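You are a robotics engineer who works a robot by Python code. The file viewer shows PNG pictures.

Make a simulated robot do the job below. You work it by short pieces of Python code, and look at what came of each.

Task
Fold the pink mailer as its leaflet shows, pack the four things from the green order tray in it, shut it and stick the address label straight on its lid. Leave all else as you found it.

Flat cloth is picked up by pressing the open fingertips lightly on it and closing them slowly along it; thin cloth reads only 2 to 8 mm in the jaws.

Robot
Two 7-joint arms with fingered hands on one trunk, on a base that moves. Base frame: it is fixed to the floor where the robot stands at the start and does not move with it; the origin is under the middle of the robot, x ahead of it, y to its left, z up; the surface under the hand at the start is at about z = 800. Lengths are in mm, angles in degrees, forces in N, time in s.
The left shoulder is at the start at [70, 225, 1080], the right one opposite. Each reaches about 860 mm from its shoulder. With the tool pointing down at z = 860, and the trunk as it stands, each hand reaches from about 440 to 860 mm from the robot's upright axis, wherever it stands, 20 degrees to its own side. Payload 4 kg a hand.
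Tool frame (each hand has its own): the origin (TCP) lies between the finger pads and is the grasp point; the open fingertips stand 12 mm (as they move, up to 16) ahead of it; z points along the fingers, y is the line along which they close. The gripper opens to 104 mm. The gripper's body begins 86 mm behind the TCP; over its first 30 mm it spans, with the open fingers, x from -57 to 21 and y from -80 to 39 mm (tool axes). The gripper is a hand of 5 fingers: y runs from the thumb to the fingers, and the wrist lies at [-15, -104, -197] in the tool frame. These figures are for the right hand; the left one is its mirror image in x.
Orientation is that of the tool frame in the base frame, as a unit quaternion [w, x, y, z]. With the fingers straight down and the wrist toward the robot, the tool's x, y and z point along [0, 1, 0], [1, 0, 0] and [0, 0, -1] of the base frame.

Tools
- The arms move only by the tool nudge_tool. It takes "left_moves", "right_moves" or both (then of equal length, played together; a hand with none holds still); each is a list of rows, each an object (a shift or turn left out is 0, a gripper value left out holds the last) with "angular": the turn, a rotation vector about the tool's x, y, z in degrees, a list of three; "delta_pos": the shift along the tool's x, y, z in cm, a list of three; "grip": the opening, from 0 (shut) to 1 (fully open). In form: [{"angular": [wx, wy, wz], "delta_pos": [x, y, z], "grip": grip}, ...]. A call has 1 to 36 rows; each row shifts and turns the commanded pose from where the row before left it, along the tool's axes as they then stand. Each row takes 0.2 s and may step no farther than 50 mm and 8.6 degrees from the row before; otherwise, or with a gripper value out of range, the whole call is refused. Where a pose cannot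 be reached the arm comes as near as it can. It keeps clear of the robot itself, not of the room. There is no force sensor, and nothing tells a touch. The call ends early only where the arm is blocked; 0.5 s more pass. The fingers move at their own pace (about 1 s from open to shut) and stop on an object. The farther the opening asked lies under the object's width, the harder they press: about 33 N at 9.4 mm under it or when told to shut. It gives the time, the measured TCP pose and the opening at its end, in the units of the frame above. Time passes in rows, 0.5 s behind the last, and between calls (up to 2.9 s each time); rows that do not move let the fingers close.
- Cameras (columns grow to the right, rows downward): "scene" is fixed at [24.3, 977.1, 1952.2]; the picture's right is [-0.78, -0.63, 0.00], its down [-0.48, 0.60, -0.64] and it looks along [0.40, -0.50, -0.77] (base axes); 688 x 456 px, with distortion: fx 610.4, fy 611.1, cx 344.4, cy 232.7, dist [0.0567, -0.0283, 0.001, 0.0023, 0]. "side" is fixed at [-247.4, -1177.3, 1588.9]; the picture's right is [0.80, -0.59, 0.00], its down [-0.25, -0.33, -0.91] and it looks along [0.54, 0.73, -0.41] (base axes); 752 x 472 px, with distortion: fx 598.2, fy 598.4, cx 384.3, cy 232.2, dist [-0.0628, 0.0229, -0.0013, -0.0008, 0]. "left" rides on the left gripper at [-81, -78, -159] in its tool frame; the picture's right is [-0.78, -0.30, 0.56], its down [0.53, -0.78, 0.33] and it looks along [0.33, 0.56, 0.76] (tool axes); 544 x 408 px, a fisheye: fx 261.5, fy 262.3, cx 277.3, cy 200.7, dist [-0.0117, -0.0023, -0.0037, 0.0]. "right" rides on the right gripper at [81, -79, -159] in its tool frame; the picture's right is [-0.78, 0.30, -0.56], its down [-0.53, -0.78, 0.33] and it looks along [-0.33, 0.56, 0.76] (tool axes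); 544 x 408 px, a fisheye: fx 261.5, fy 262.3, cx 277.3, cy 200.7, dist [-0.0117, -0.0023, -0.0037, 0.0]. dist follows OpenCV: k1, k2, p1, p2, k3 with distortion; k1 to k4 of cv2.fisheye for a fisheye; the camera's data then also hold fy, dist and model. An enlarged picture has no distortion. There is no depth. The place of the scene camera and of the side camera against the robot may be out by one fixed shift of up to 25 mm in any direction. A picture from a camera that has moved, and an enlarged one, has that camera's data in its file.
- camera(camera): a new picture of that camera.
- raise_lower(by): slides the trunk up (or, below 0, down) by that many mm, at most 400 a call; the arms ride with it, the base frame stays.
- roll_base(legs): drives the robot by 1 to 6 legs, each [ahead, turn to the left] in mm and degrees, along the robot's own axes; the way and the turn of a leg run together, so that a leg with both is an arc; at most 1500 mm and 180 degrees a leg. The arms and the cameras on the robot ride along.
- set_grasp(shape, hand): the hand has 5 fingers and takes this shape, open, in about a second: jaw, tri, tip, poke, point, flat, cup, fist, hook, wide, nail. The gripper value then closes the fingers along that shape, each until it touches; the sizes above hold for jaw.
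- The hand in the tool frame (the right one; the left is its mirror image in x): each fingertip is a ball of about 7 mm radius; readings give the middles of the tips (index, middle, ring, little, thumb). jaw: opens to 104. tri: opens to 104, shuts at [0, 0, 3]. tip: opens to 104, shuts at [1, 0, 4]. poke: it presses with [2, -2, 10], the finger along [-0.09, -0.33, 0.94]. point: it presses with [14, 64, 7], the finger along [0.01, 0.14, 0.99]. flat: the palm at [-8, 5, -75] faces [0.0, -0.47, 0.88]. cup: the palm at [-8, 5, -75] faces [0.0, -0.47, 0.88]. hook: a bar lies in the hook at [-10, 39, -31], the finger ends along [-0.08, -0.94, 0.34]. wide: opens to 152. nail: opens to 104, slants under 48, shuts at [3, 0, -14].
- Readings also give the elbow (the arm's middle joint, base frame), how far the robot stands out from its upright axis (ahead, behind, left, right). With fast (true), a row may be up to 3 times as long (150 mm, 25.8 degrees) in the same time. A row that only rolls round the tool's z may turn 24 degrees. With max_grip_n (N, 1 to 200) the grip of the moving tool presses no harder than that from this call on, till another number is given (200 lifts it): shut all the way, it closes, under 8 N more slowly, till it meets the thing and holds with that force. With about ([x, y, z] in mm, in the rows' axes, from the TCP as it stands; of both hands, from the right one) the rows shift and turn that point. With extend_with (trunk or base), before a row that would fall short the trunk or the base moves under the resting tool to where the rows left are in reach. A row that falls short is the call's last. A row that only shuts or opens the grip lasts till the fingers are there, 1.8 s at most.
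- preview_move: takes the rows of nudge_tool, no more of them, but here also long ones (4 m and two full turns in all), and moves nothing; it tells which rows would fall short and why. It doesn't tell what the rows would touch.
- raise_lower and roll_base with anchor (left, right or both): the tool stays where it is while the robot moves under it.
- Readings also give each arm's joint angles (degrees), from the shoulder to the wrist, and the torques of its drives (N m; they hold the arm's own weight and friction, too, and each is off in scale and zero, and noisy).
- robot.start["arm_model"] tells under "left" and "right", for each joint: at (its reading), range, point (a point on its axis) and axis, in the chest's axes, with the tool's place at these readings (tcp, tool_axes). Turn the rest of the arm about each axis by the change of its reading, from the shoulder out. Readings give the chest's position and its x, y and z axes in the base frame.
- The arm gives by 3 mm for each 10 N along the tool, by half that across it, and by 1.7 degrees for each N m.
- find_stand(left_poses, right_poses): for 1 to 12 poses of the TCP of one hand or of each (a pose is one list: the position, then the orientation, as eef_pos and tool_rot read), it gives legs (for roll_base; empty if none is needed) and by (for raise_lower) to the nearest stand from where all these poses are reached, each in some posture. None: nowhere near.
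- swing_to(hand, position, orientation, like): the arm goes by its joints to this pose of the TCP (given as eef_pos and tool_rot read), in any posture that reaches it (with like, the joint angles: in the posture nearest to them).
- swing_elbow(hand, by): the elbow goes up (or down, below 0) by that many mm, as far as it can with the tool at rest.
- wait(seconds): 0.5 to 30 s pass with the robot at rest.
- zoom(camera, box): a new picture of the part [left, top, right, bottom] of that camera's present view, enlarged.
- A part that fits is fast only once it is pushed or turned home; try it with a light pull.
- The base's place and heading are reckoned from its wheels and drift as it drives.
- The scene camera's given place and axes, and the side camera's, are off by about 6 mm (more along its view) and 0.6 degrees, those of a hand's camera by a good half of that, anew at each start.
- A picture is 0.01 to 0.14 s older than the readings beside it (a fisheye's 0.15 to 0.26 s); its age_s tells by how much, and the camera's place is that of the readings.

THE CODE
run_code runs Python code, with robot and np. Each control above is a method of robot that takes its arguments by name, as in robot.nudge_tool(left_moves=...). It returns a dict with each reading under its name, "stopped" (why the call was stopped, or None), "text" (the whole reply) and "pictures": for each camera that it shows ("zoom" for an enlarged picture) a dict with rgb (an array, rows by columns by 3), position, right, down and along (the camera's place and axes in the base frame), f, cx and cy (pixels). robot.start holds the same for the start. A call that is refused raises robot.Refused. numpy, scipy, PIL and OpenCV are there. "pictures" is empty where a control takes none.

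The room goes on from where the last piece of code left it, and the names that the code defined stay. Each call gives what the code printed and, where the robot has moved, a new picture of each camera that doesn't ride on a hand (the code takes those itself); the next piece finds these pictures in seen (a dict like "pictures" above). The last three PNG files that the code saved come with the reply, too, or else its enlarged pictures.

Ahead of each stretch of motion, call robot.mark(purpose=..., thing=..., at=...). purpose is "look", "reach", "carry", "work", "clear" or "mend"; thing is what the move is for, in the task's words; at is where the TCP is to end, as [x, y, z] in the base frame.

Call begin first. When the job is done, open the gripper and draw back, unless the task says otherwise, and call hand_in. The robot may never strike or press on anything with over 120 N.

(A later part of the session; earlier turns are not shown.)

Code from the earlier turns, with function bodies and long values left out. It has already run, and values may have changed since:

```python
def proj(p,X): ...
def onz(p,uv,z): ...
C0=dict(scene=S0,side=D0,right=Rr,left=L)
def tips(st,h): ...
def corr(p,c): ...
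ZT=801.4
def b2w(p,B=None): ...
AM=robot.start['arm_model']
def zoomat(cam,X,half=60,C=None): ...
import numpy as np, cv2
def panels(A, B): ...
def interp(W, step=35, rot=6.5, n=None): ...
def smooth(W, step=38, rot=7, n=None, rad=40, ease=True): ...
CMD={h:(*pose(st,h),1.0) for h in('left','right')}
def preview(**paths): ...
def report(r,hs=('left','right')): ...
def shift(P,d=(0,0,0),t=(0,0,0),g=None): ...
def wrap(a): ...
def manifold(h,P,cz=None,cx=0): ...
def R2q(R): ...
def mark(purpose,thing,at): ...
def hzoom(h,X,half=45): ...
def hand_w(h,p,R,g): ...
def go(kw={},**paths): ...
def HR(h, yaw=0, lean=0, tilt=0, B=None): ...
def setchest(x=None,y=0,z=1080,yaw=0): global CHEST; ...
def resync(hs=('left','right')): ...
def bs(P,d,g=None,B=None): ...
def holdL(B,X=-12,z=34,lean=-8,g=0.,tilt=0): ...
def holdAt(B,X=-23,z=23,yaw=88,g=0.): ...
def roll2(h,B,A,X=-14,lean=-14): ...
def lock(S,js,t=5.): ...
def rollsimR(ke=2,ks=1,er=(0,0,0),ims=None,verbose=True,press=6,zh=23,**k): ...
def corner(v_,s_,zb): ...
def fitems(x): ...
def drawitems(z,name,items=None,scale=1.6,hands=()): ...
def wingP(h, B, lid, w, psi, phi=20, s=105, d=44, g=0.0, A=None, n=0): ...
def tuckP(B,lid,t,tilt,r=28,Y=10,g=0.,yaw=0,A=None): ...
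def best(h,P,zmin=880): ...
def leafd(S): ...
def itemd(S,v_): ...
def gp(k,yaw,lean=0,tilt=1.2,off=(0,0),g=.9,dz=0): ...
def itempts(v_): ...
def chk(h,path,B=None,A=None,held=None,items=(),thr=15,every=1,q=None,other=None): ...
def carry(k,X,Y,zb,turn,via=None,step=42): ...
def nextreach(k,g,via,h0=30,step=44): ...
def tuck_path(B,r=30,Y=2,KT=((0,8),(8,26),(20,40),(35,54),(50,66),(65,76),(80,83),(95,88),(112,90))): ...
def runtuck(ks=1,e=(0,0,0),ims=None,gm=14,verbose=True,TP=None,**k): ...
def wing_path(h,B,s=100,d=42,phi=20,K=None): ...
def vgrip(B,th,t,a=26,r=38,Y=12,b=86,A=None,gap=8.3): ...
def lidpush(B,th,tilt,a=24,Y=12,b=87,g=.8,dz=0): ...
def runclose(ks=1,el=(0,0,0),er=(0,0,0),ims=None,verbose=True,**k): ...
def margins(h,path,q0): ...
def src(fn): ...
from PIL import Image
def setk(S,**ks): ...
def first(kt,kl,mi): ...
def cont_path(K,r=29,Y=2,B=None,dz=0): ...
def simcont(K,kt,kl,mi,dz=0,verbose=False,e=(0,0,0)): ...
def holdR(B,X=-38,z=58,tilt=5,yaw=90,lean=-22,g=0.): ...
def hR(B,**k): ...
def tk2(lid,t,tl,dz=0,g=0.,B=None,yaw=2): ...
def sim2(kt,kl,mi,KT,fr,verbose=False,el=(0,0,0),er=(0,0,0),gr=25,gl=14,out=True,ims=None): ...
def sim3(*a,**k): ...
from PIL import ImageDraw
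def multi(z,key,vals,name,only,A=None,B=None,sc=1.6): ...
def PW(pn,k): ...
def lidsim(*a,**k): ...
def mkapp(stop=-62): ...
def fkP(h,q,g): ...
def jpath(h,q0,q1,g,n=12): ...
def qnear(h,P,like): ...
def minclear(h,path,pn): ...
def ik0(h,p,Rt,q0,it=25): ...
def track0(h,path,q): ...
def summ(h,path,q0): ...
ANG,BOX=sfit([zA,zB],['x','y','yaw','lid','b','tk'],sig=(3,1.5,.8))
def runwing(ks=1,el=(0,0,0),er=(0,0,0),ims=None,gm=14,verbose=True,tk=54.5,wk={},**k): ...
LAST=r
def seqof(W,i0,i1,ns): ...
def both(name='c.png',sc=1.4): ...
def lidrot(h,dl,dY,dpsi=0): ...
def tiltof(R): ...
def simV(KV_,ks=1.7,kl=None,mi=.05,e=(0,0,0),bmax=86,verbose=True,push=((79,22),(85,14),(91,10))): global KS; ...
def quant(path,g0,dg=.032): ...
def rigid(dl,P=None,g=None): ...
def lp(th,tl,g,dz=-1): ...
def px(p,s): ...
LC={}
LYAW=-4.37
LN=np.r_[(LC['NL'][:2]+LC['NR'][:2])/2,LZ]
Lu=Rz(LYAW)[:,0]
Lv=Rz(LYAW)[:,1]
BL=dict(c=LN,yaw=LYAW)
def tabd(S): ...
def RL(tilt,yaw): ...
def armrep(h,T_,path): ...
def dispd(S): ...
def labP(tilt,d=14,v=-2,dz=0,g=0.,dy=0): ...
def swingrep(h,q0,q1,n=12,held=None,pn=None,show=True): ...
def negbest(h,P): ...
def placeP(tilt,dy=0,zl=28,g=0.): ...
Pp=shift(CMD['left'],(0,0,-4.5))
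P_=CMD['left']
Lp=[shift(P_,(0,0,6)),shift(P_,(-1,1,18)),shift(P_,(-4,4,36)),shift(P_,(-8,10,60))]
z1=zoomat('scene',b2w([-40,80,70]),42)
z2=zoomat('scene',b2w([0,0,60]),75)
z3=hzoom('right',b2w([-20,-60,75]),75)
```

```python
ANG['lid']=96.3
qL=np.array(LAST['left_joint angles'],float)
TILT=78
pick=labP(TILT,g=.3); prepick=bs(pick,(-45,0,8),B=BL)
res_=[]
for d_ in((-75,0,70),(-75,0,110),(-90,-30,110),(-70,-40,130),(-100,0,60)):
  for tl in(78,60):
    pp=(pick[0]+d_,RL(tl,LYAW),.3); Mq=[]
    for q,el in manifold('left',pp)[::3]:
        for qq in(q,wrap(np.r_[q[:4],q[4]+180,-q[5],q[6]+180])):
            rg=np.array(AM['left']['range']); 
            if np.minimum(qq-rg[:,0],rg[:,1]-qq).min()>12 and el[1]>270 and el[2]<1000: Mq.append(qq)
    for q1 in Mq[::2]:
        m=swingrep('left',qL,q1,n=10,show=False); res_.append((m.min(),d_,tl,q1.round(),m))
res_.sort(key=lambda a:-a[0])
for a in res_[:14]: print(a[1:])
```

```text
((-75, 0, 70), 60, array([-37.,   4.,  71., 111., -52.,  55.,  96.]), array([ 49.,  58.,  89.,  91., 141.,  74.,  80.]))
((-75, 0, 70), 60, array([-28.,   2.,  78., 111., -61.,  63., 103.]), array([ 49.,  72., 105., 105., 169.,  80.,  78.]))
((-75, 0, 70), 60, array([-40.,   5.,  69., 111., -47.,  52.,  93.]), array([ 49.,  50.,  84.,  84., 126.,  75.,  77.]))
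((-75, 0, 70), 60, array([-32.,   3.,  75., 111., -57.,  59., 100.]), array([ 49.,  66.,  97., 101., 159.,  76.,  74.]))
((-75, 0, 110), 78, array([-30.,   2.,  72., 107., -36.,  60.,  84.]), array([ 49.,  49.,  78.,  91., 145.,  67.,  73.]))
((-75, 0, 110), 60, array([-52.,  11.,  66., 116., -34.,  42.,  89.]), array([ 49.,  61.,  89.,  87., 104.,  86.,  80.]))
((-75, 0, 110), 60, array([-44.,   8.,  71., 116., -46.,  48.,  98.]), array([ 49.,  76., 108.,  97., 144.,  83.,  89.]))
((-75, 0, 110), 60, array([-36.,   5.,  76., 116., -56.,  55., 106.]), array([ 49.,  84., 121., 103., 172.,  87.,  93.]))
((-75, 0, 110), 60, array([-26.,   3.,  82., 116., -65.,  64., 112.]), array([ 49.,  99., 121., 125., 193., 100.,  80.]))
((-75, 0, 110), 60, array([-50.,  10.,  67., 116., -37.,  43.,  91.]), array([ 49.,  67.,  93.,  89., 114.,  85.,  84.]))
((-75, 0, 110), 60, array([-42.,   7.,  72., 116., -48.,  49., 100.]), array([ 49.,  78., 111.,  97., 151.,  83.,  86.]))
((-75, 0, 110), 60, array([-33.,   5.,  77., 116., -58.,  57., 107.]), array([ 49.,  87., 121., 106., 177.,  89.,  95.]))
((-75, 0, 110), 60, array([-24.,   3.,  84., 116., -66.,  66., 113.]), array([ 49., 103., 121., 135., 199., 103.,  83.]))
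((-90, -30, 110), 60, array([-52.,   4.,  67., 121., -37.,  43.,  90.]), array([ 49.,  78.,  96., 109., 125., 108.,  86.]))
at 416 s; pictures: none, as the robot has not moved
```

```python
pp=(pick[0]+[-75,0,70],RL(60,LYAW),.3)
for like in([-32,3,75,111,-57,59,100],[-37,4,71,111,-52,55,96]):
    q1=qnear('left',pp,np.array(like,float)); print(q1.round(),swingrep('left',qL,q1,show=like[0]==-37))
    path=smooth([pp,prepick,pick],step=25,rot=6,rad=30); T_=summ('left',[pp]+path,q1); armrep('left',T_,path)
    print([int(dispd(hand_w('left',*P)[0]).min()) for P in path],[int(tabd(hand_w('left',*P)[0]).min()) for P in path])
Image.fromarray(robot.camera(camera='scene')['pictures']['scene']['rgb']).resize((1376,912),Image.LANCZOS).save('a.png')
print(onz(corr(C0['scene'],'scene'),np.array([[308,407.],[367,455],[264,455]]),ZT))
```

```text
[-32.   3.  75. 111. -57.  59. 100.] [ 49.  58. 103.  93. 156.  64.  85.]
left margins [ 34.  24.  72.  33. 107.  42.  72.] q6 59.0 73.0 err 0.0 elz 867.0 |ely| 251.0 end [-11.   3.  71.  85. -50.  72.  74.   0. 121. 264. 867.]
{'leaf': 367, 'wall': 725, 'tray': 354, 'disp': 189, 'tab': 999}
[94, 78, 65, 49, 29, 15, 8] [109, 88, 67, 47, 40, 38, 37]
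[624. -53. 938.] z [ 0.21 -0.03 -0.98] box,disp,tab,leaf,tray,armdisp,armtab [ 49. 455. 121. 420. 211. 180. 184.] el [ 460.  285. 1042.]
[645. -92. 976.] z [ 0.27 -0.34 -0.9 ] box,disp,tab,leaf,tray,armdisp,armtab [ 76. 469. 157. 436. 255. 163. 149.] el [ 439.  281. 1006.]
[ 674.  -97. 1020.] z [ 0.35 -0.56 -0.75] box,disp,tab,leaf,tray,armdisp,armtab [121. 447. 200. 422. 274. 155. 116.] el [414. 279. 974.]
[ 706.  -67. 1058.] z [ 0.46 -0.69 -0.56] box,disp,tab,leaf,tray,armdisp,armtab [158. 410. 237. 382. 262. 157.  86.] el [384. 278. 944.]
[ 735.   -7. 1081.] z [ 0.59 -0.72 -0.37] box,disp,tab,leaf,tray,armdisp,armtab [175. 360. 250. 321. 234. 170.  97.] el [349. 278. 918.]
[ 750.   73. 1088.] z [ 0.71 -0.67 -0.21] box,disp,tab,leaf,tray,armdisp,armtab [181. 300. 222. 246. 200. 192.  91.] el [311. 279. 897.]
[ 746.  162. 1080.] z [ 0.82 -0.57 -0.11] box,disp,tab,leaf,tray,armdisp,armtab [187. 232. 187. 172. 171. 186.  98.] el [269. 281. 881.]
[ 721.  249. 1061.] z [ 0.89 -0.45 -0.05] box,disp,tab,leaf,tray,armdisp,armtab [150. 161. 150. 107. 149. 152.  87.] el [224. 283. 871.]
[ 677.  326. 1037.] z [ 0.94 -0.34 -0.04] box,disp,tab,leaf,tray,armdisp,armtab [117.  93. 117.  82. 144.  95.  86.] el [177. 286. 867.]
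[ 620.  390. 1012.] z [ 0.96 -0.26 -0.08] box,disp,tab,leaf,tray,armdisp,armtab [ 92.  53.  92. 118. 142.  65.  82.] el [129. 288. 870.]
[553. 440. 988.] z [ 0.97 -0.19 -0.18] box,disp,tab,leaf,tray,armdisp,armtab [ 98.  73.  98. 168. 148. 114. 999.] el [ 81. 290. 881.]
[478. 477. 966.] z [ 0.94 -0.13 -0.32] box,disp,tab,leaf,tray,armdisp,armtab [128.  59. 128. 228. 196. 194. 999.] el [ 35. 291. 899.]
[396. 507. 948.] z [ 0.86 -0.07 -0.5 ] box,disp,tab,leaf,tray,armdisp,armtab [119. 103. 119. 294. 267. 283. 999.] el [ -9. 291. 924.]
[-37.   4.  71. 111. -52.  55.  96.] [ 49.  53.  92.  82. 142.  65.  82.]
left margins [ 29.  25.  76.  33. 112.  45.  76.] q6 55.0 70.0 err 0.0 elz 872.0 |ely| 260.0 end [-15.   4.  67.  85. -45.  69.  72.   0. 105. 273. 872.]
{'leaf': 367, 'wall': 725, 'tray': 354, 'disp': 189, 'tab': 999}
[94, 78, 65, 49, 29, 15, 8] [109, 88, 67, 47, 40, 38, 37]
Traceback (most recent call last):
  File "code291", line 7, in <module>
    print(onz(corr(C0['scene'],'scene'),np.array([[308,407.],[367,455],[264,455]]),ZT))
          ~~~^^^^^^^^^^^^^^^^^^^^^^^^^^^^^^^^^^^^^^^^^^^^^^^^^^^^^^^^^^^^^^^^^^^^^^^^^
  File "code3", line 32, in onz
    v=ray(p,uv); o=np.array(p['position'],float); return o+v*(z-o[2])/v[2]
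  File "code3", line 29, in ray
    u=cv2.undistortPoints(np.array([[[x,y]]],float),np.eye(3),np.array(d,float))[0,0]; x,y=u
      ~~~~~~~~~~~~~~~~~~~^^^^^^^^^^^^^^^^^^^^^^^^^^^^^^^^^^^^^^^^^^^^^^^^^^^^^^^
cv2.error: OpenCV(4.12.0) /io/opencv/modules/core/src/matrix_transform.cpp:181: error: (-215:Assertion failed) _src.dims() <= 2 && esz <= 32 in function 'transpose'
at 416 s; pictures: a.png
```

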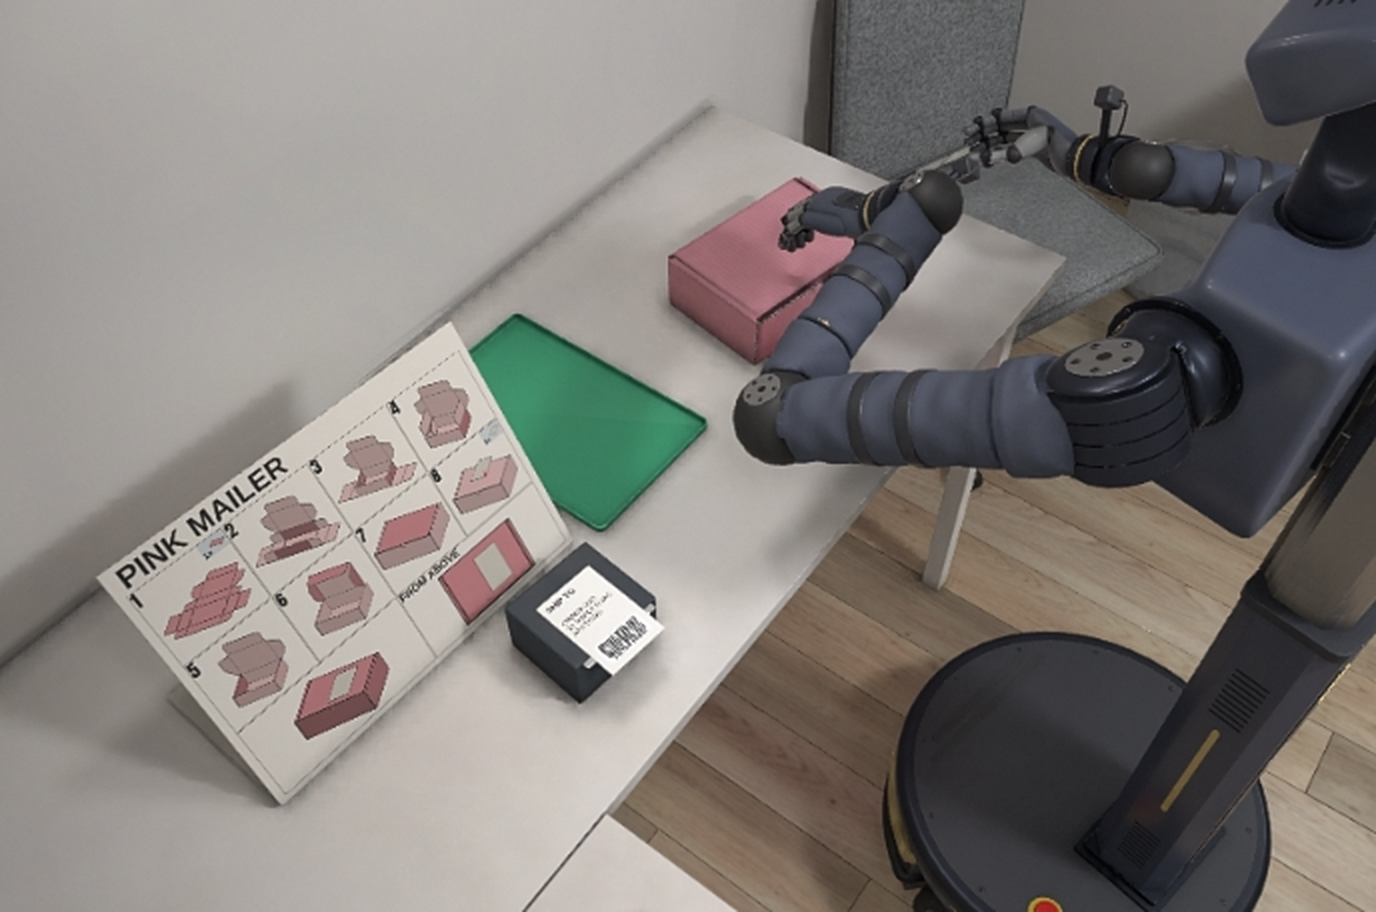

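```python
def dev(h,q0,q1):
    Pp=np.array([P[0] for P in jpath(h,q0,q1,0,n=14)]); a,b=Pp[0],Pp[-1]; t=np.clip((Pp-a)@(b-a)/((b-a)@(b-a)),0,1); return int(np.linalg.norm(Pp-a-t[:,None]*(b-a),axis=1).max()),int(Pp[:,2].min()-min(a[2],b[2]))
res_=[]
for st_,tl0,yw0 in(((560,150,970),30,0),((540,220,990),45,0),((520,260,1000),45,-10),((560,200,1000),55,-15),((520,300,990),55,-20),((540,250,980),30,-20)):
    Ps=(np.array(st_,float),RL(tl0,yw0),.4); T_=track0('left',[CMD['left'],Ps],qL); q0=T_[-1,:7]
    if T_[:,7].max()>1 or T_[:,3].max()>141: print('skip',st_,T_[:,3].max().round()); continue
    for d_,tl in(((-75,0,70),60),((-70,0,100),65)):
        pp=(pick[0]+d_,RL(tl,LYAW),.3)
        for like in([-32,3,75,111,-57,59,100],[-45,8,65,111,-40,48,88]):
            q1=qnear('left',pp,np.array(like,float)); m=swingrep('left',q0,q1,n=10,show=False); print(st_,tl0,d_,q0.round(),q1.round(),m,dev('left',q0,q1))
```

```text
skip (560, 150, 970) 143.0
skip (540, 220, 990) 143.0
skip (520, 260, 1000) 143.0
skip (560, 200, 1000) 143.0
skip (520, 300, 990) 143.0
skip (540, 250, 980) 143.0
at 416 s; pictures: none, as the robot has not moved
```

```python
for st_,tl0,yw0 in(((620,60,945),15,-8),((610,150,950),15,-8),((600,230,950),10,-8),((660,100,970),35,-8),((650,200,970),30,-8),((640,40,1000),40,-8),((560,20,950),20,-8)):
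    Ps=(np.array(st_,float),RL(tl0,yw0),.4); T_=track0('left',[CMD['left'],Ps],qL); q0=T_[-1,:7]
    if T_[:,7].max()>1 or T_[:,3].max()>141: print('skip',st_,T_[:,3].max().round()); continue
    for d_,tl in(((-75,0,70),60),((-70,0,50),45),((-60,-60,80),50)):
        pp=(pick[0]+d_,RL(tl,LYAW),.3)
        for like in([-32,3,75,111,-57,59,100],):
            q1=qnear('left',pp,np.array(like,float)); m=swingrep('left',q0,q1,n=10,show=False); print(st_,tl0,d_,tl,q0.round(),q1.round(),m,dev('left',q0,q1))
pp=(pick[0]+[-75,0,70],RL(60,LYAW),.3); print(dev('left',qL,qnear('left',pp,np.array([-32,3,75,111,-57,59,100.]))))
```

```text
(620, 60, 945) 15 (-75, 0, 70) 60 [ 56.  44. -68. 125.  19. -85.  72.] [-32.   3.  75. 111. -57.  59. 100.] [ 58.  86. 119. 143. 136. 100. 119.] (269, 0)
(620, 60, 945) 15 (-70, 0, 50) 45 [ 56.  44. -68. 125.  19. -85.  72.] [-40.   8.  71. 116. -70.  53. 113.] [ 58.  69. 102. 141. 136. 109. 125.] (242, 0)
(620, 60, 945) 15 (-60, -60, 80) 50 [ 56.  44. -68. 125.  19. -85.  72.] [-38.  -0.  69. 127. -73.  50. 116.] [ 58.  96. 127. 193. 136. 117. 122.] (260, 0)
(610, 150, 950) 15 (-75, 0, 70) 60 [ 53.  62. -64. 131.  24. -74.  71.] [-32.   3.  75. 111. -57.  59. 100.] [106. 100. 119. 176. 106. 117. 142.] (273, 0)
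(610, 150, 950) 15 (-70, 0, 50) 45 [ 53.  62. -64. 131.  24. -74.  71.] [-40.   8.  71. 116. -70.  53. 113.] [102.  81. 102. 169. 106. 129. 156.] (242, 0)
(610, 150, 950) 15 (-60, -60, 80) 50 [ 53.  62. -64. 131.  24. -74.  71.] [-38.  -0.  69. 127. -73.  50. 116.] [106.  96. 130. 221. 106. 139. 170.] (267, 0)
(600, 230, 950) 10 (-75, 0, 70) 60 [ 50.  78. -61. 131.  37. -61.  64.] [-32.   3.  75. 111. -57.  59. 100.] [119. 103. 119. 167. 107. 126. 158.] (284, 0)
(600, 230, 950) 10 (-70, 0, 50) 45 [ 50.  78. -61. 131.  37. -61.  64.] [-40.   8.  71. 116. -70.  53. 113.] [102.  85. 102. 167. 107. 138. 169.] (255, 0)
(600, 230, 950) 10 (-60, -60, 80) 50 [ 50.  78. -61. 131.  37. -61.  64.] [-38.  -0.  69. 127. -73.  50. 116.] [130.  96. 130. 167. 107. 161. 187.] (282, 0)
(660, 100, 970) 35 (-75, 0, 70) 60 [ 53.  53. -72. 126.  -5. -72.  81.] [-32.   3.  75. 111. -57.  59. 100.] [ 80.  83. 119. 152. 128. 105. 125.] (220, 0)
(660, 100, 970) 35 (-70, 0, 50) 45 [ 53.  53. -72. 126.  -5. -72.  81.] [-40.   8.  71. 116. -70.  53. 113.] [ 80.  65. 102. 149. 128. 114. 137.] (191, 0)
(660, 100, 970) 35 (-60, -60, 80) 50 [ 53.  53. -72. 126.  -5. -72.  81.] [-38.  -0.  69. 127. -73.  50. 116.] [ 80.  96. 130. 204. 128. 124. 145.] (222, 0)
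(650, 200, 970) 30 (-75, 0, 70) 60 [ 48.  73. -66. 129.   6. -57.  80.] [-32.   3.  75. 111. -57.  59. 100.] [119.  96. 119. 178. 112. 119. 147.] (232, 0)
(650, 200, 970) 30 (-70, 0, 50) 45 [ 48.  73. -66. 129.   6. -57.  80.] [-40.   8.  71. 116. -70.  53. 113.] [102.  76. 102. 171. 112. 129. 159.] (205, 0)
(650, 200, 970) 30 (-60, -60, 80) 50 [ 48.  73. -66. 129.   6. -57.  80.] [-38.  -0.  69. 127. -73.  50. 116.] [130.  96. 130. 178. 112. 156. 180.] (243, 0)
(640, 40, 1000) 40 (-75, 0, 70) 60 [ 57.  43. -76. 128. -11. -84.  81.] [-32.   3.  75. 111. -57.  59. 100.] [ 95.  79. 119. 144. 183.  99. 119.] (218, 0)
(640, 40, 1000) 40 (-70, 0, 50) 45 [ 57.  43. -76. 128. -11. -84.  81.] [-40.   8.  71. 116. -70.  53. 113.] [ 95.  62. 102. 145. 165. 115. 122.] (192, 0)
(640, 40, 1000) 40 (-60, -60, 80) 50 [ 57.  43. -76. 128. -11. -84.  81.] [-38.  -0.  69. 127. -73.  50. 116.] [ 95.  96. 130. 200. 186. 117. 119.] (215, 0)
(560, 20, 950) 20 (-75, 0, 70) 60 [ 55.  36. -75. 133.   7. -98.  79.] [-32.   3.  75. 111. -57.  59. 100.] [ 86.  83. 119. 145. 172. 102. 109.] (285, 0)
(560, 20, 950) 20 (-70, 0, 50) 45 [ 55.  36. -75. 133.   7. -98.  79.] [-40.   8.  71. 116. -70.  53. 113.] [ 86.  67. 102. 146. 172. 118. 106.] (261, 0)
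(560, 20, 950) 20 (-60, -60, 80) 50 [ 55.  36. -75. 133.   7. -98.  79.] [-38.  -0.  69. 127. -73.  50. 116.] [ 86.  96. 130. 200. 172. 123. 104.] (275, 0)
(265, 0)
at 416 s; pictures: none, as the robot has not moved
```

```python
for st_,tl0 in(((670,110,975),42),((680,120,980),50),((670,150,985),45)):
    Ps=(np.array(st_,float),RL(tl0,-8),.4); T_=track0('left',[CMD['left'],Ps],qL); q0=T_[-1,:7]
    for d_,tl in(((-70,0,50),45),((-55,0,60),45),((-55,0,70),52)):
        pp=(pick[0]+d_,RL(tl,LYAW),.3)
        q1=qnear('left',pp,np.array([-34,5,75,114,-68,56,110.])); m=swingrep('left',q0,q1,n=10,show=False); print(st_,tl0,d_,tl,q0.round(),q1.round(),m,dev('left',q0,q1))
```

```text
(670, 110, 975) 42 (-70, 0, 50) 45 [ 50.  55. -73. 125. -16. -68.  86.] [-37.   7.  73. 115. -73.  57. 115.] [ 88.  67. 102. 153. 126. 116. 140.] (188, 0)
(670, 110, 975) 42 (-55, 0, 60) 45 [ 50.  55. -73. 125. -16. -68.  86.] [-37.   9.  72. 116. -74.  54. 118.] [ 88.  77. 111. 155. 126. 123. 144.] (188, 0)
(670, 110, 975) 42 (-55, 0, 70) 52 [ 50.  55. -73. 125. -16. -68.  86.] [-34.   7.  73. 115. -67.  55. 111.] [ 88.  84. 119. 153. 126. 116. 136.] (196, 0)
(680, 120, 980) 50 (-70, 0, 50) 45 [ 48.  56. -75. 123. -29. -66.  94.] [-37.   7.  73. 115. -73.  57. 115.] [ 97.  61. 102. 146. 125. 111. 135.] (161, 0)
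(680, 120, 980) 50 (-55, 0, 60) 45 [ 48.  56. -75. 123. -29. -66.  94.] [-37.   9.  72. 116. -74.  54. 118.] [ 97.  71. 111. 148. 125. 117. 139.] (162, 0)
(680, 120, 980) 50 (-55, 0, 70) 52 [ 48.  56. -75. 123. -29. -66.  94.] [-34.   7.  73. 115. -67.  55. 111.] [ 97.  79. 119. 146. 125. 113. 139.] (169, 0)
(670, 150, 985) 45 (-70, 0, 50) 45 [ 48.  63. -71. 127. -20. -63.  91.] [-37.   7.  73. 115. -73.  57. 115.] [102.  69. 102. 159. 124. 122. 148.] (176, 0)
(670, 150, 985) 45 (-55, 0, 60) 45 [ 48.  63. -71. 127. -20. -63.  91.] [-37.   9.  72. 116. -74.  54. 118.] [111.  79. 111. 162. 124. 128. 152.] (176, 0)
(670, 150, 985) 45 (-55, 0, 70) 52 [ 48.  63. -71. 127. -20. -63.  91.] [-34.   7.  73. 115. -67.  55. 111.] [119.  87. 119. 160. 124. 122. 152.] (182, 0)
at 416 s; pictures: none, as the robot has not moved
```

```python
Ps=(np.array((675,135,982.)),RL(48,-8),.5); pp=(pick[0]+[-55,0,65],RL(48,LYAW),.5)
Lp=interp([CMD['left'],Ps],step=42,rot=8); print(minclear('left',Lp,panels(ANG,BOX)))
r=preview(left=Lp)
if 'every row is in reach' in r['text']:
    mark('reach','address label',pick[0])
    r=go(left=Lp)
    q0=np.array(LAST['left_joint angles'],float); q1=qnear('left',pp,np.array([-36,8,73,115,-71,55,114.])); m=swingrep('left',q0,q1,n=12,show=False); dv=dev('left',q0,q1); print(m,dv,q1.round())
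    if m.min()>55 and dv[0]<195:
        r=robot.swing_to(hand='left',position=[float(x) for x in pp[0]],orientation=[float(x) for x in R2q(pp[1])],like=[float(x) for x in q1]); print(r['stopped']); LAST=r
        r=robot.set_grasp(shape='tri',hand='left'); LAST=r; print(r['stopped']); CMD['left']=(CMD['left'][0],CMD['left'][1],1.); resync(('left',)); report(r); print(r['left_fingertips'])
```

```text
56.0
every row is in reach
t 417.4 rows 5 chest [67.4, 8.9, 1189.8]
left at [675.9 136.7 980.8] err [ 0.9  1.7 -1.2] rot err [ 0.  -0.6 -0.3] open 52.4 q [ 47.  60. -72. 124. -26. -64.  93.] elbow [ 350.  468. 1070.]
right at [ 576.2 -321.3  966.9] err [-0.1 -0.8  0.5] rot err [ 0.  -0.2  0. ] open 37.6 q [  4.  53. -24. 126.  -9. -46. 140.] elbow [  91. -486.  988.]
[109.  71. 115. 151. 121. 113. 144.] (168, 0) [-35.   8.  72. 116. -71.  55. 115.]
None
None
left sync [-2.1  0.4 -0.1]
left at [416.2 506.6 944.5] err [ 2.1 -0.4  0.1] rot err [0. 0. 0.] open 94.3 q [-50.  14.  64. 116. -56.  40. 106.] elbow [-46. 349. 978.]
right at [ 576.6 -320.7  967.1] err [ 0.3 -0.2  0.7] rot err [ 0.  -0.2  0. ] open 37.6 q [  4.  53. -24. 126.  -9. -46. 140.] elbow [  91. -486.  990.]
[[-8.9, 57.8, 2.6], [8.7, 58.8, 4.1], [25.3, -8.0, -49.9], [36.0, -6.9, -56.8], [0.6, -57.6, 1.9]]
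at 424 s; pictures: scene, side
```

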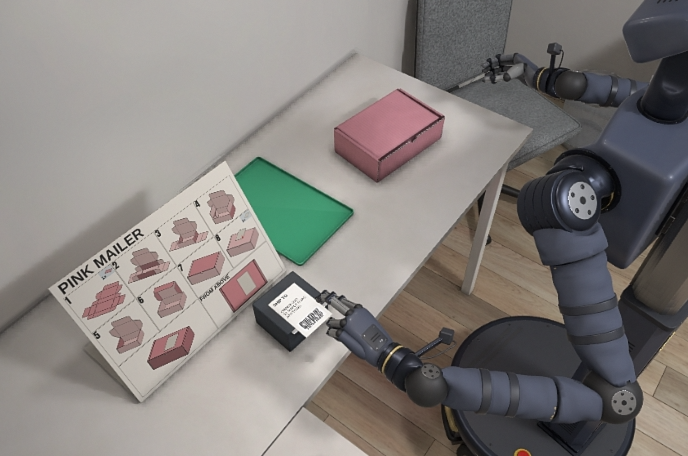

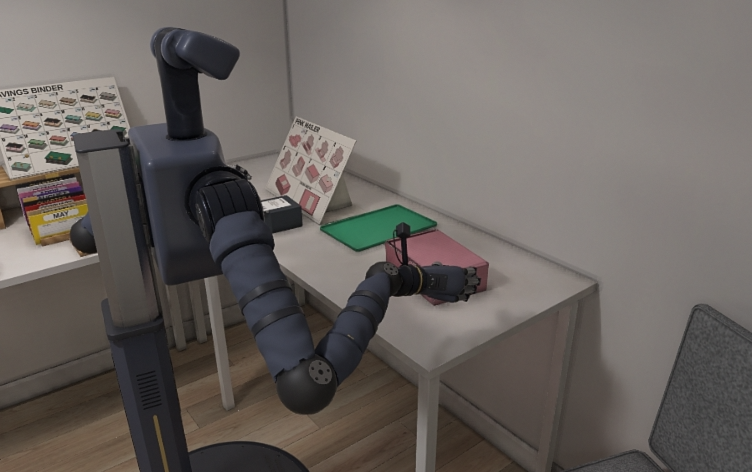

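```python
def draw(z,polys,pts,name,sc=2,rad=7):
    im=Image.fromarray(z['rgb']).resize((int(z['rgb'].shape[1]*sc),int(z['rgb'].shape[0]*sc)),Image.LANCZOS); d=ImageDraw.Draw(im)
    for Pw in polys:
        Q=np.concatenate([np.linspace(a,b,8) for a,b in zip(Pw,np.roll(Pw,-1,0))]); uv=(proj(z,Q)+.5)*sc-.5; d.line([tuple(p) for p in uv],fill='cyan',width=1)
    for X in pts:
        uv=(proj(z,np.array([X]))[0]+.5)*sc-.5; r_=rad*z['f']/np.linalg.norm(X-np.array(z['position']))*sc; d.ellipse([uv[0]-r_,uv[1]-r_,uv[0]+r_,uv[1]+r_],outline='yellow')
    im.save(name)
LPOLY=np.array([LC[k] for k in('FL','FR','NR','NL')])
z1=zoomat('scene',np.array([450,510,920.]),50); draw(z1,[LPOLY],tips(LAST,'left'),'a.png',1.7)
z2=hzoom('left',LN+Lu*30,110); draw(z2,[LPOLY],tips(LAST,'left')[[0,1,4]],'b.png',2)
boxScene=zoomat('scene',b2w([5,0,75]),62); pn=panels(ANG,BOX); draw(boxScene,[PW(pn,'lid')+[0,0,1.5]],[],'c.png',2)
```

```text
at 429 s; pictures: a.png, b.png, c.png
```

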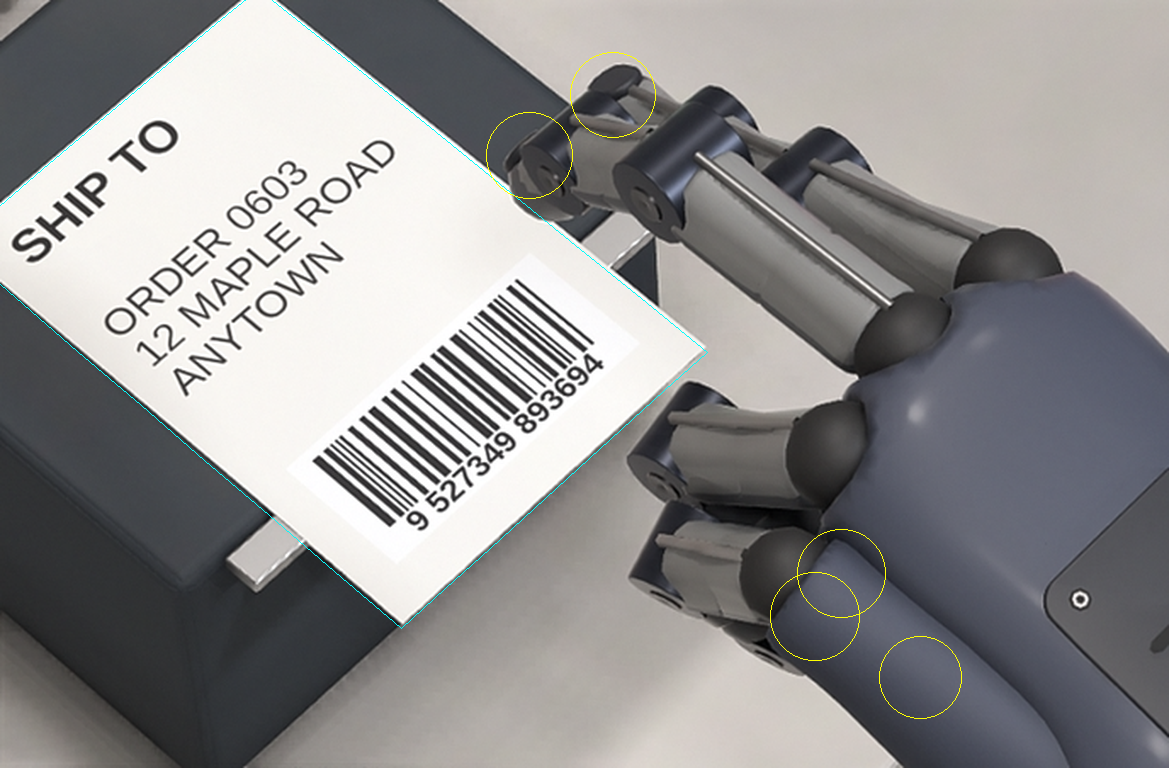

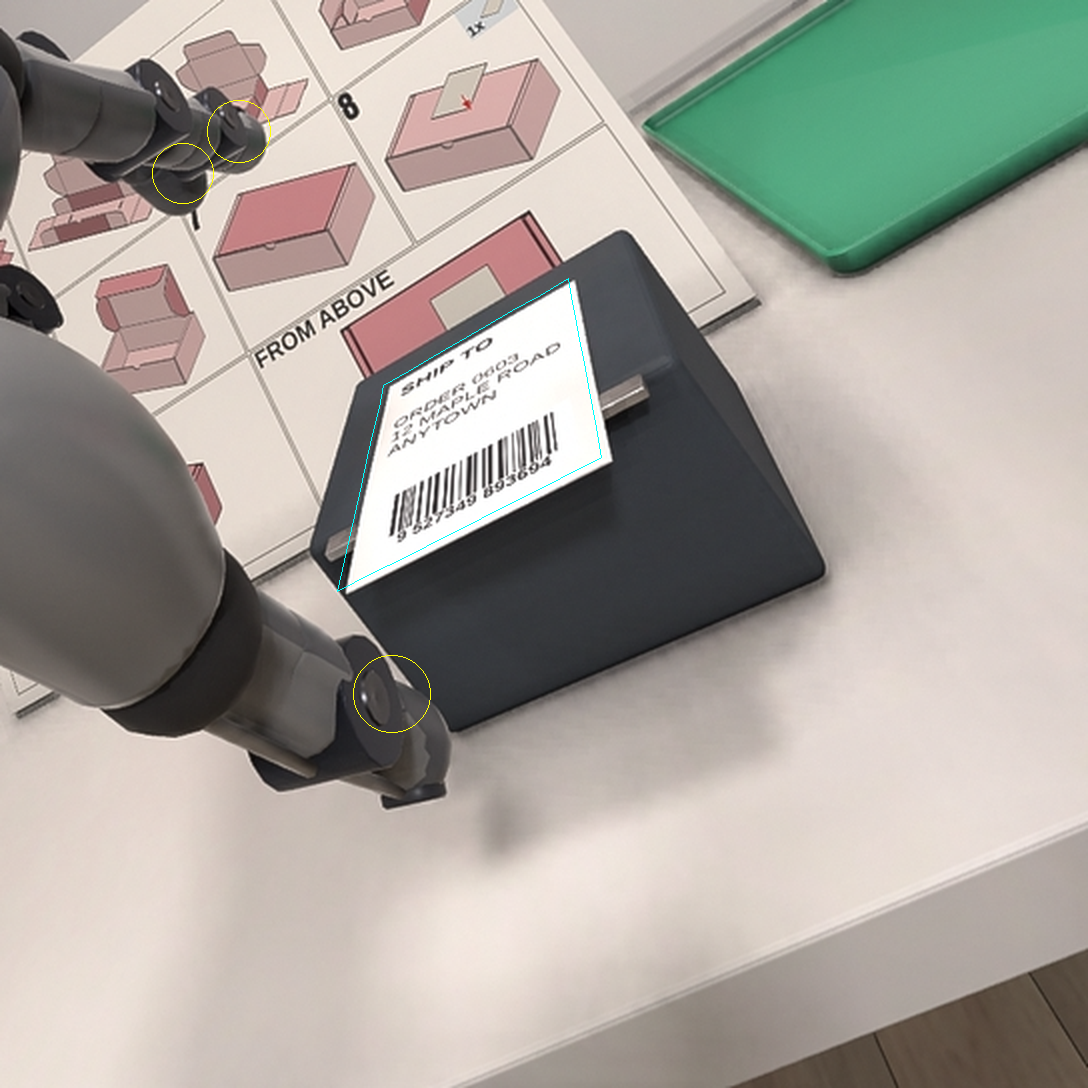

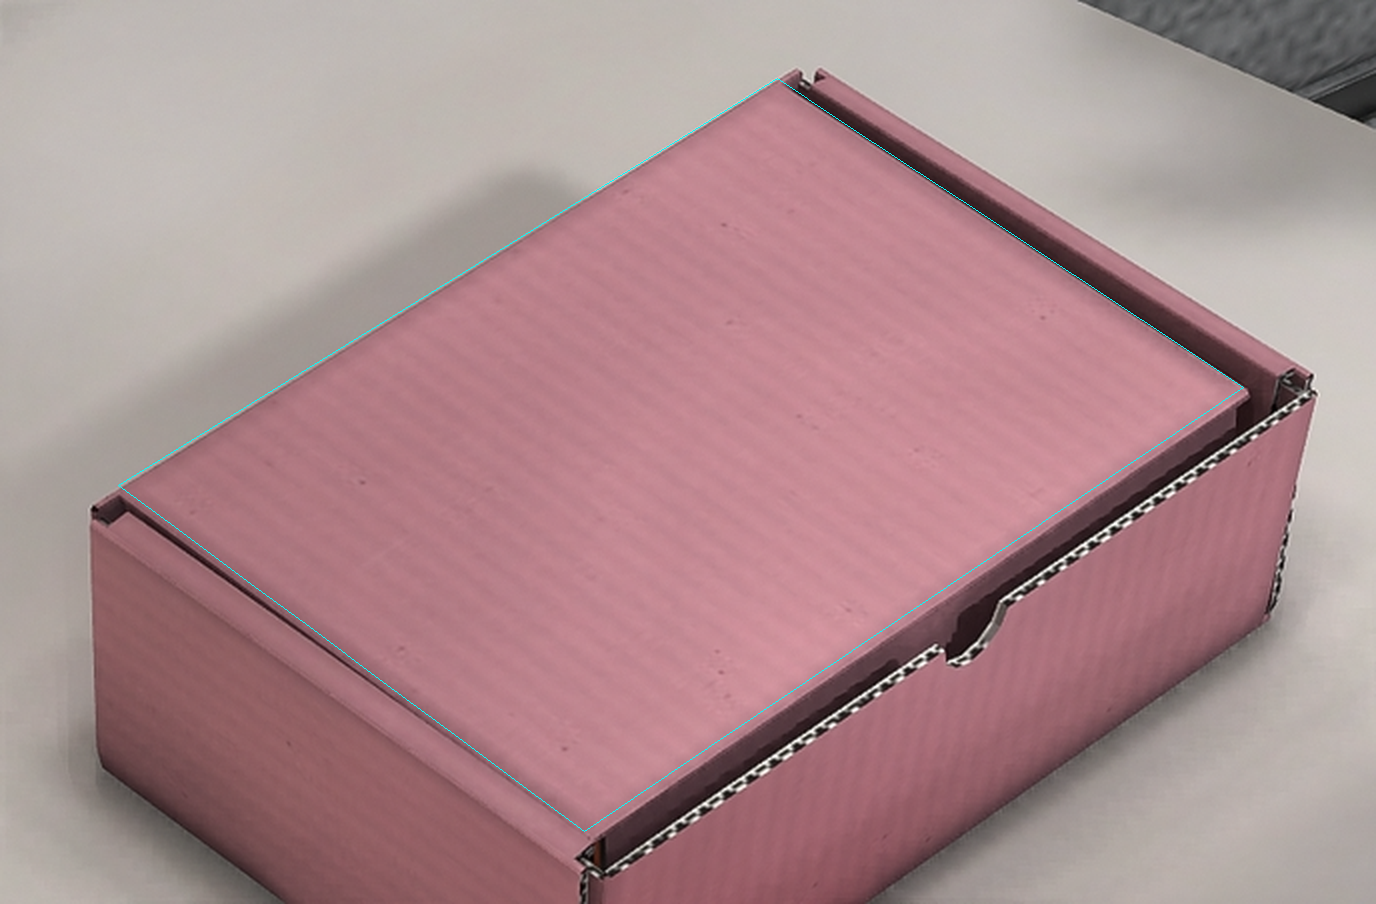

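```python
rc=robot.camera(camera='left'); print([k for k in rc.keys()]); print(rc['text'][:1500])
```

```text
['stopped', 'text', 'taken', 'pictures']
taken
at 431 s; pictures: none, as the robot has not moved
```

```python
pick=labP(TILT,v=0,g=.3); prepick=bs(pick,(-40,0,8),B=BL)
path=smooth([CMD['left'],prepick],step=25,rot=7)
r=preview(left=path+[pick]); print([k for k in r.keys()]); 
if 'left_fingertips' in r:
    print(r['left_fingertips'],r['left_gripper_width'],r['left_eef_pos'])
    z1=zoomat('scene',np.array([450,510,920.]),50); draw(z1,[LPOLY],tips(r,'left'),'a.png',1.7)
    z2=hzoom('left',LN+Lu*30,110); draw(z2,[LPOLY],tips(r,'left')[[0,1,4]],'b.png',2)
```

```text
every row is in reach
['stopped', 'text', 'every row is in reach', 'left fingertips at the last pose, as now bent (base frame)', 'pictures']
at 433 s; pictures: scene, side
```

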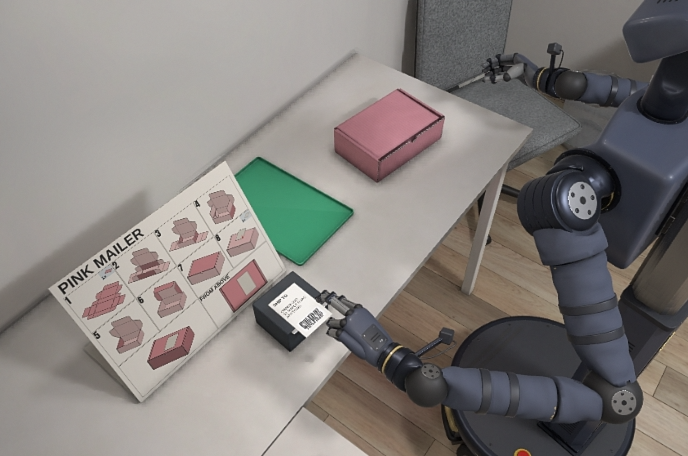

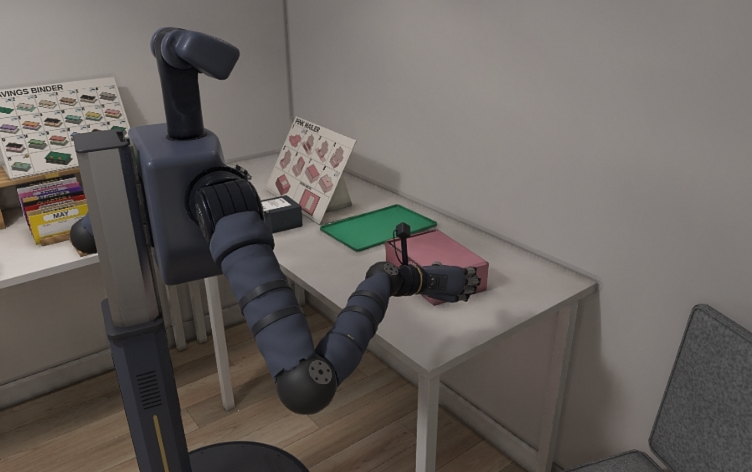

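```python
mark('reach','address label',pick[0])
prepick=bs(pick,(-34,0,5),B=BL)
path=smooth([CMD['left'],prepick],step=22,rot=6)
path=[(p,R,g_) for (p,R,_),g_ in zip(path,[.7,.45,.3,.3,.3,.3,.3,.3])]
r=go(left=path,kw=dict(max_grip_n=8)); print(r['left_fingertips'])
z1=zoomat('scene',np.array([450,510,885.]),45); draw(z1,[LPOLY],tips(LAST,'left')[[0,1,4]],'a.png',1.7)
z2=hzoom('left',LN+Lu*10,80); draw(z2,[LPOLY],tips(LAST,'left')[[0,1,4]],'b.png',2)
z3=zoomat('side',np.array([450,510,885.]),45); draw(z3,[LPOLY],tips(LAST,'left')[[0,1,4]],'c.png',1.5)
```

```text
t 436.2 rows 8 chest [67.4, 8.6, 1189.5]
left at [439.  510.6 881.7] err [ 1.8 -1.1 -1.7] rot err [-0.1  0.1 -0.4] open 31.9 q [-21.   5.  65.  86. -38.  69.  70.] elbow [ 70. 285. 880.]
right at [ 576.6 -320.8  967.1] err [ 0.3 -0.3  0.7] rot err [ 0.  -0.2  0. ] open 37.6 q [  4.  53. -24. 126.  -9. -46. 140.] elbow [  91. -487.  988.]
[[-9.1, 23.0, 4.5], [9.3, 22.6, 3.8], [25.3, -7.0, -54.7], [35.8, -8.0, -61.5], [0.1, -23.1, 3.6]]
at 436 s; pictures: scene, side, a.png, b.png, c.png
```

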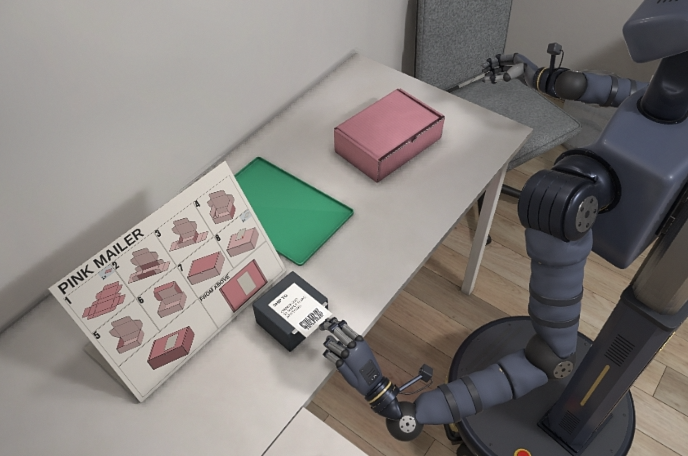

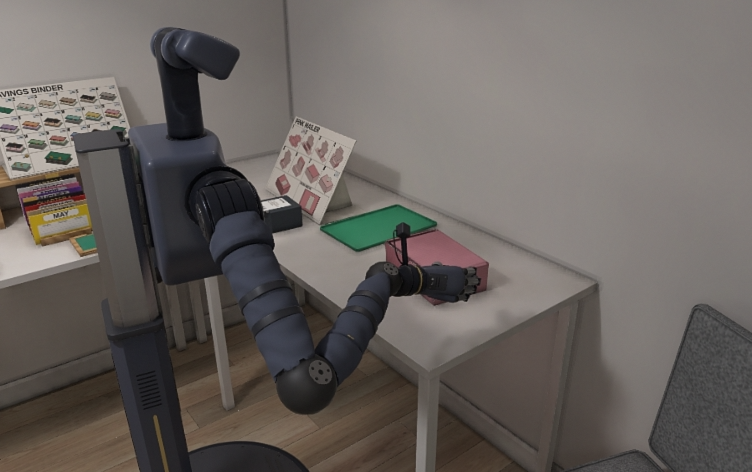

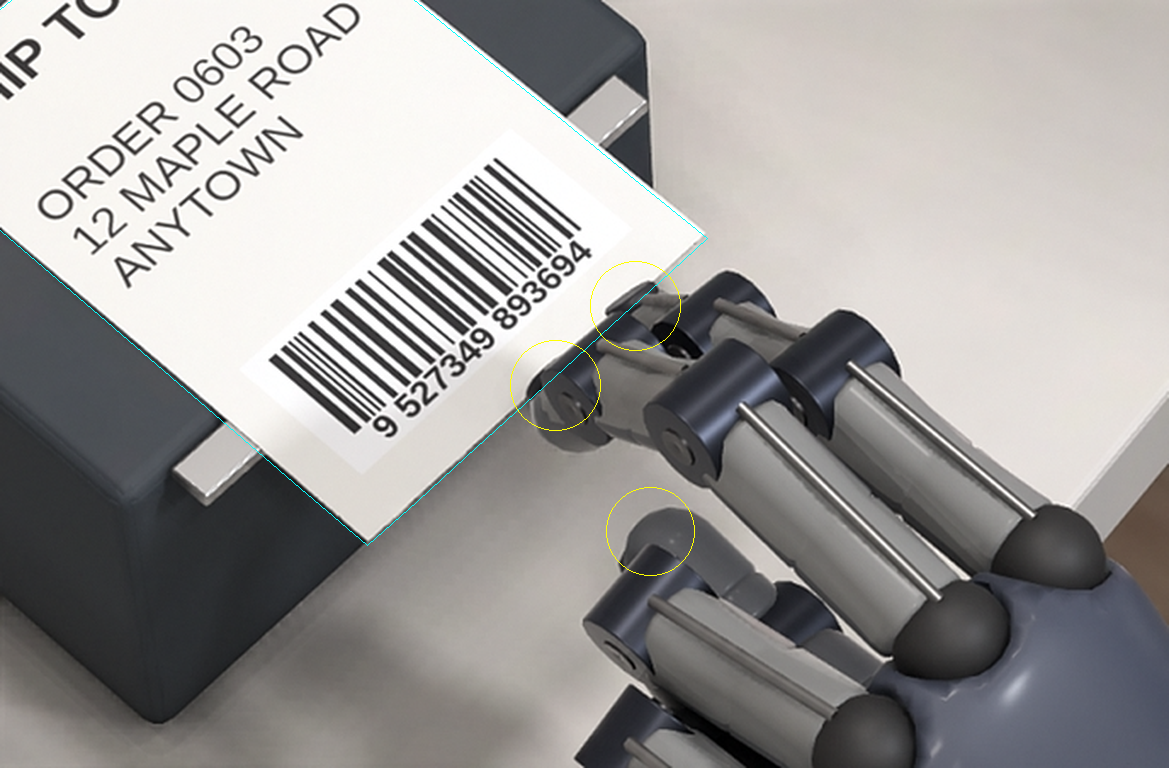

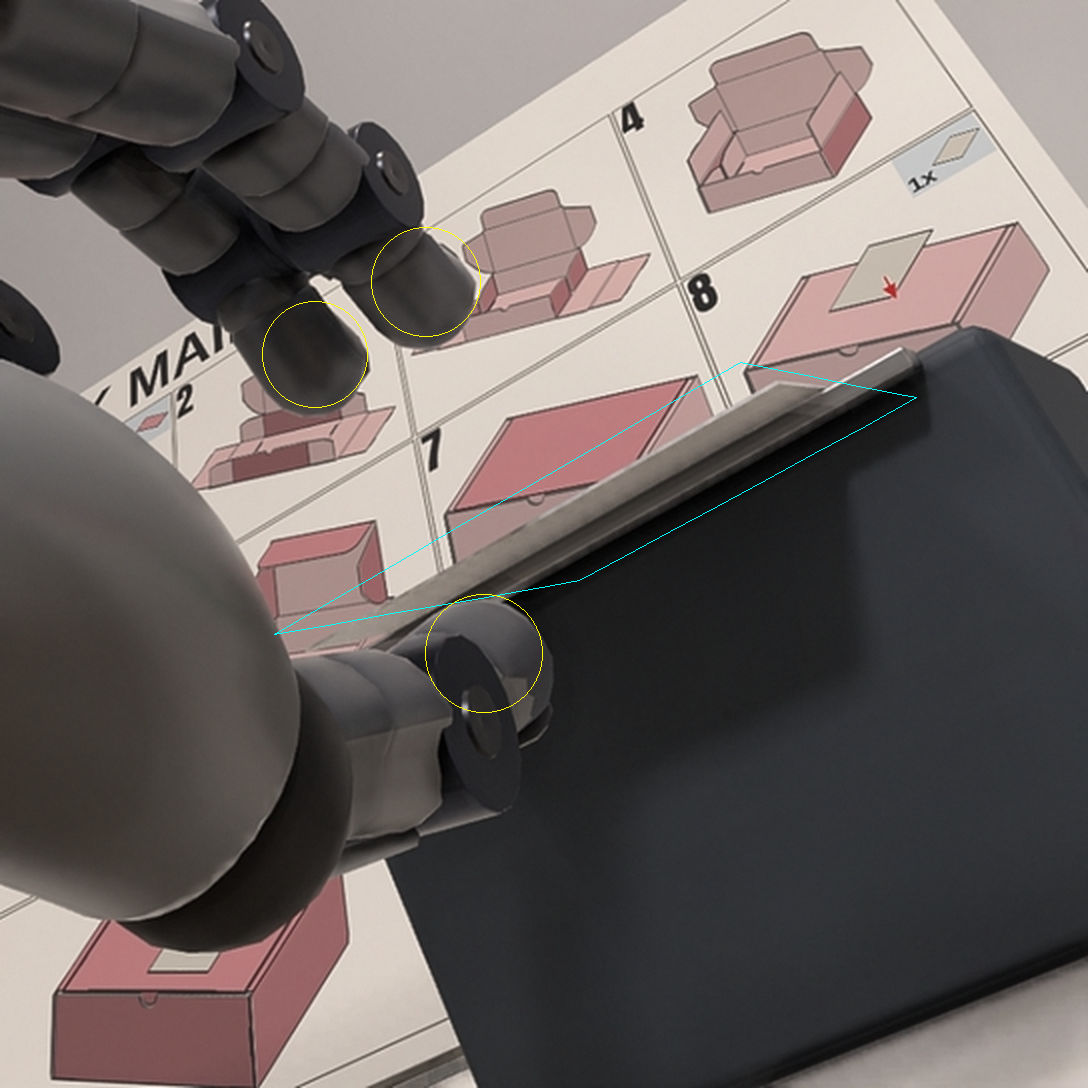

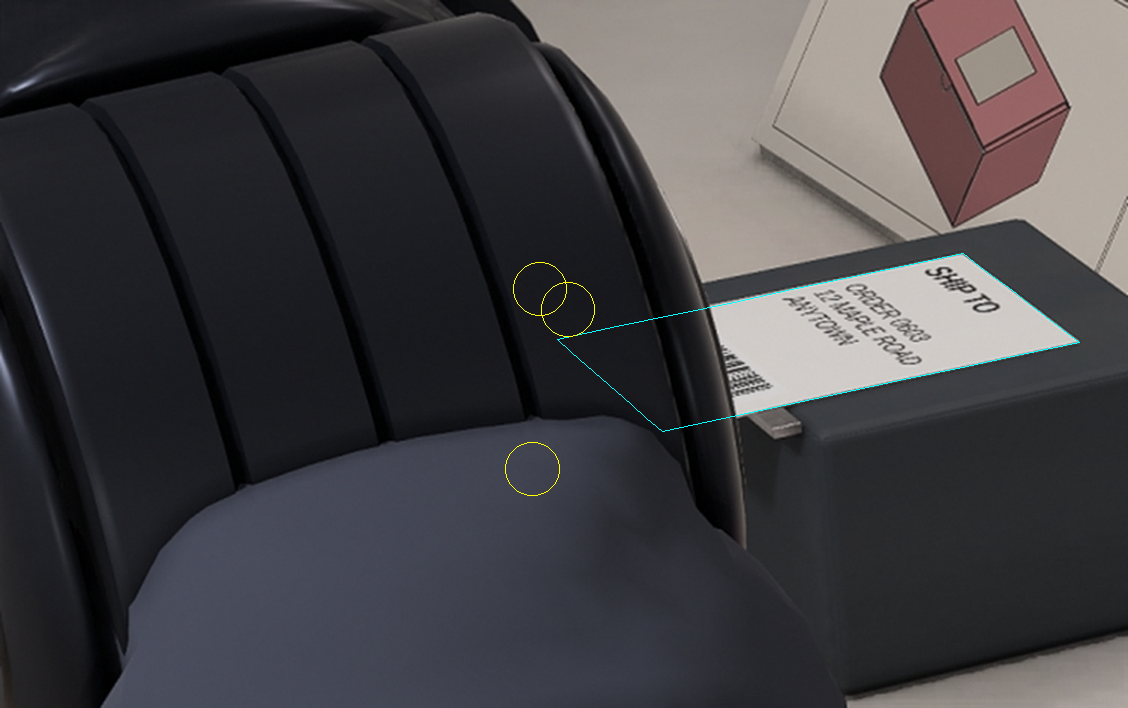

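```python
Am=np.array([z1['right'],z1['down'],z2['right'],z2['down']],float); bm=np.array([3.5,3.2,-4.3,-1.5])
dl,res2,_,sv=np.linalg.lstsq(Am,bm,rcond=None); print(Am.round(2),dl.round(1),(Am@dl-bm).round(2),sv.round(2))
z2b=dict(z2); z2b['position']=np.array(z2['position'])+dl
draw(z2b,[LPOLY,np.array([LN+Lu*25+Lv*48,LN+Lu*25-Lv*50,LN+Lu*32-Lv*50,LN+Lu*32+Lv*48])],tips(LAST,'left')[[0,1,4]]+dl,'b.png',2); draw(z1,[LPOLY],tips(LAST,'left')[[0,1,4]]+dl,'a.png',1.7)
```

```text
[[-0.78 -0.63 -0.  ]
 [-0.48  0.6  -0.64]
 [ 0.42 -0.81 -0.4 ]
 [ 0.21  0.52 -0.83]] [-5.9  1.7  1.2] [ 0.06 -0.11 -0.06  0.11] [1.41 1.04 0.96]
at 436 s; pictures: b.png, a.png
```

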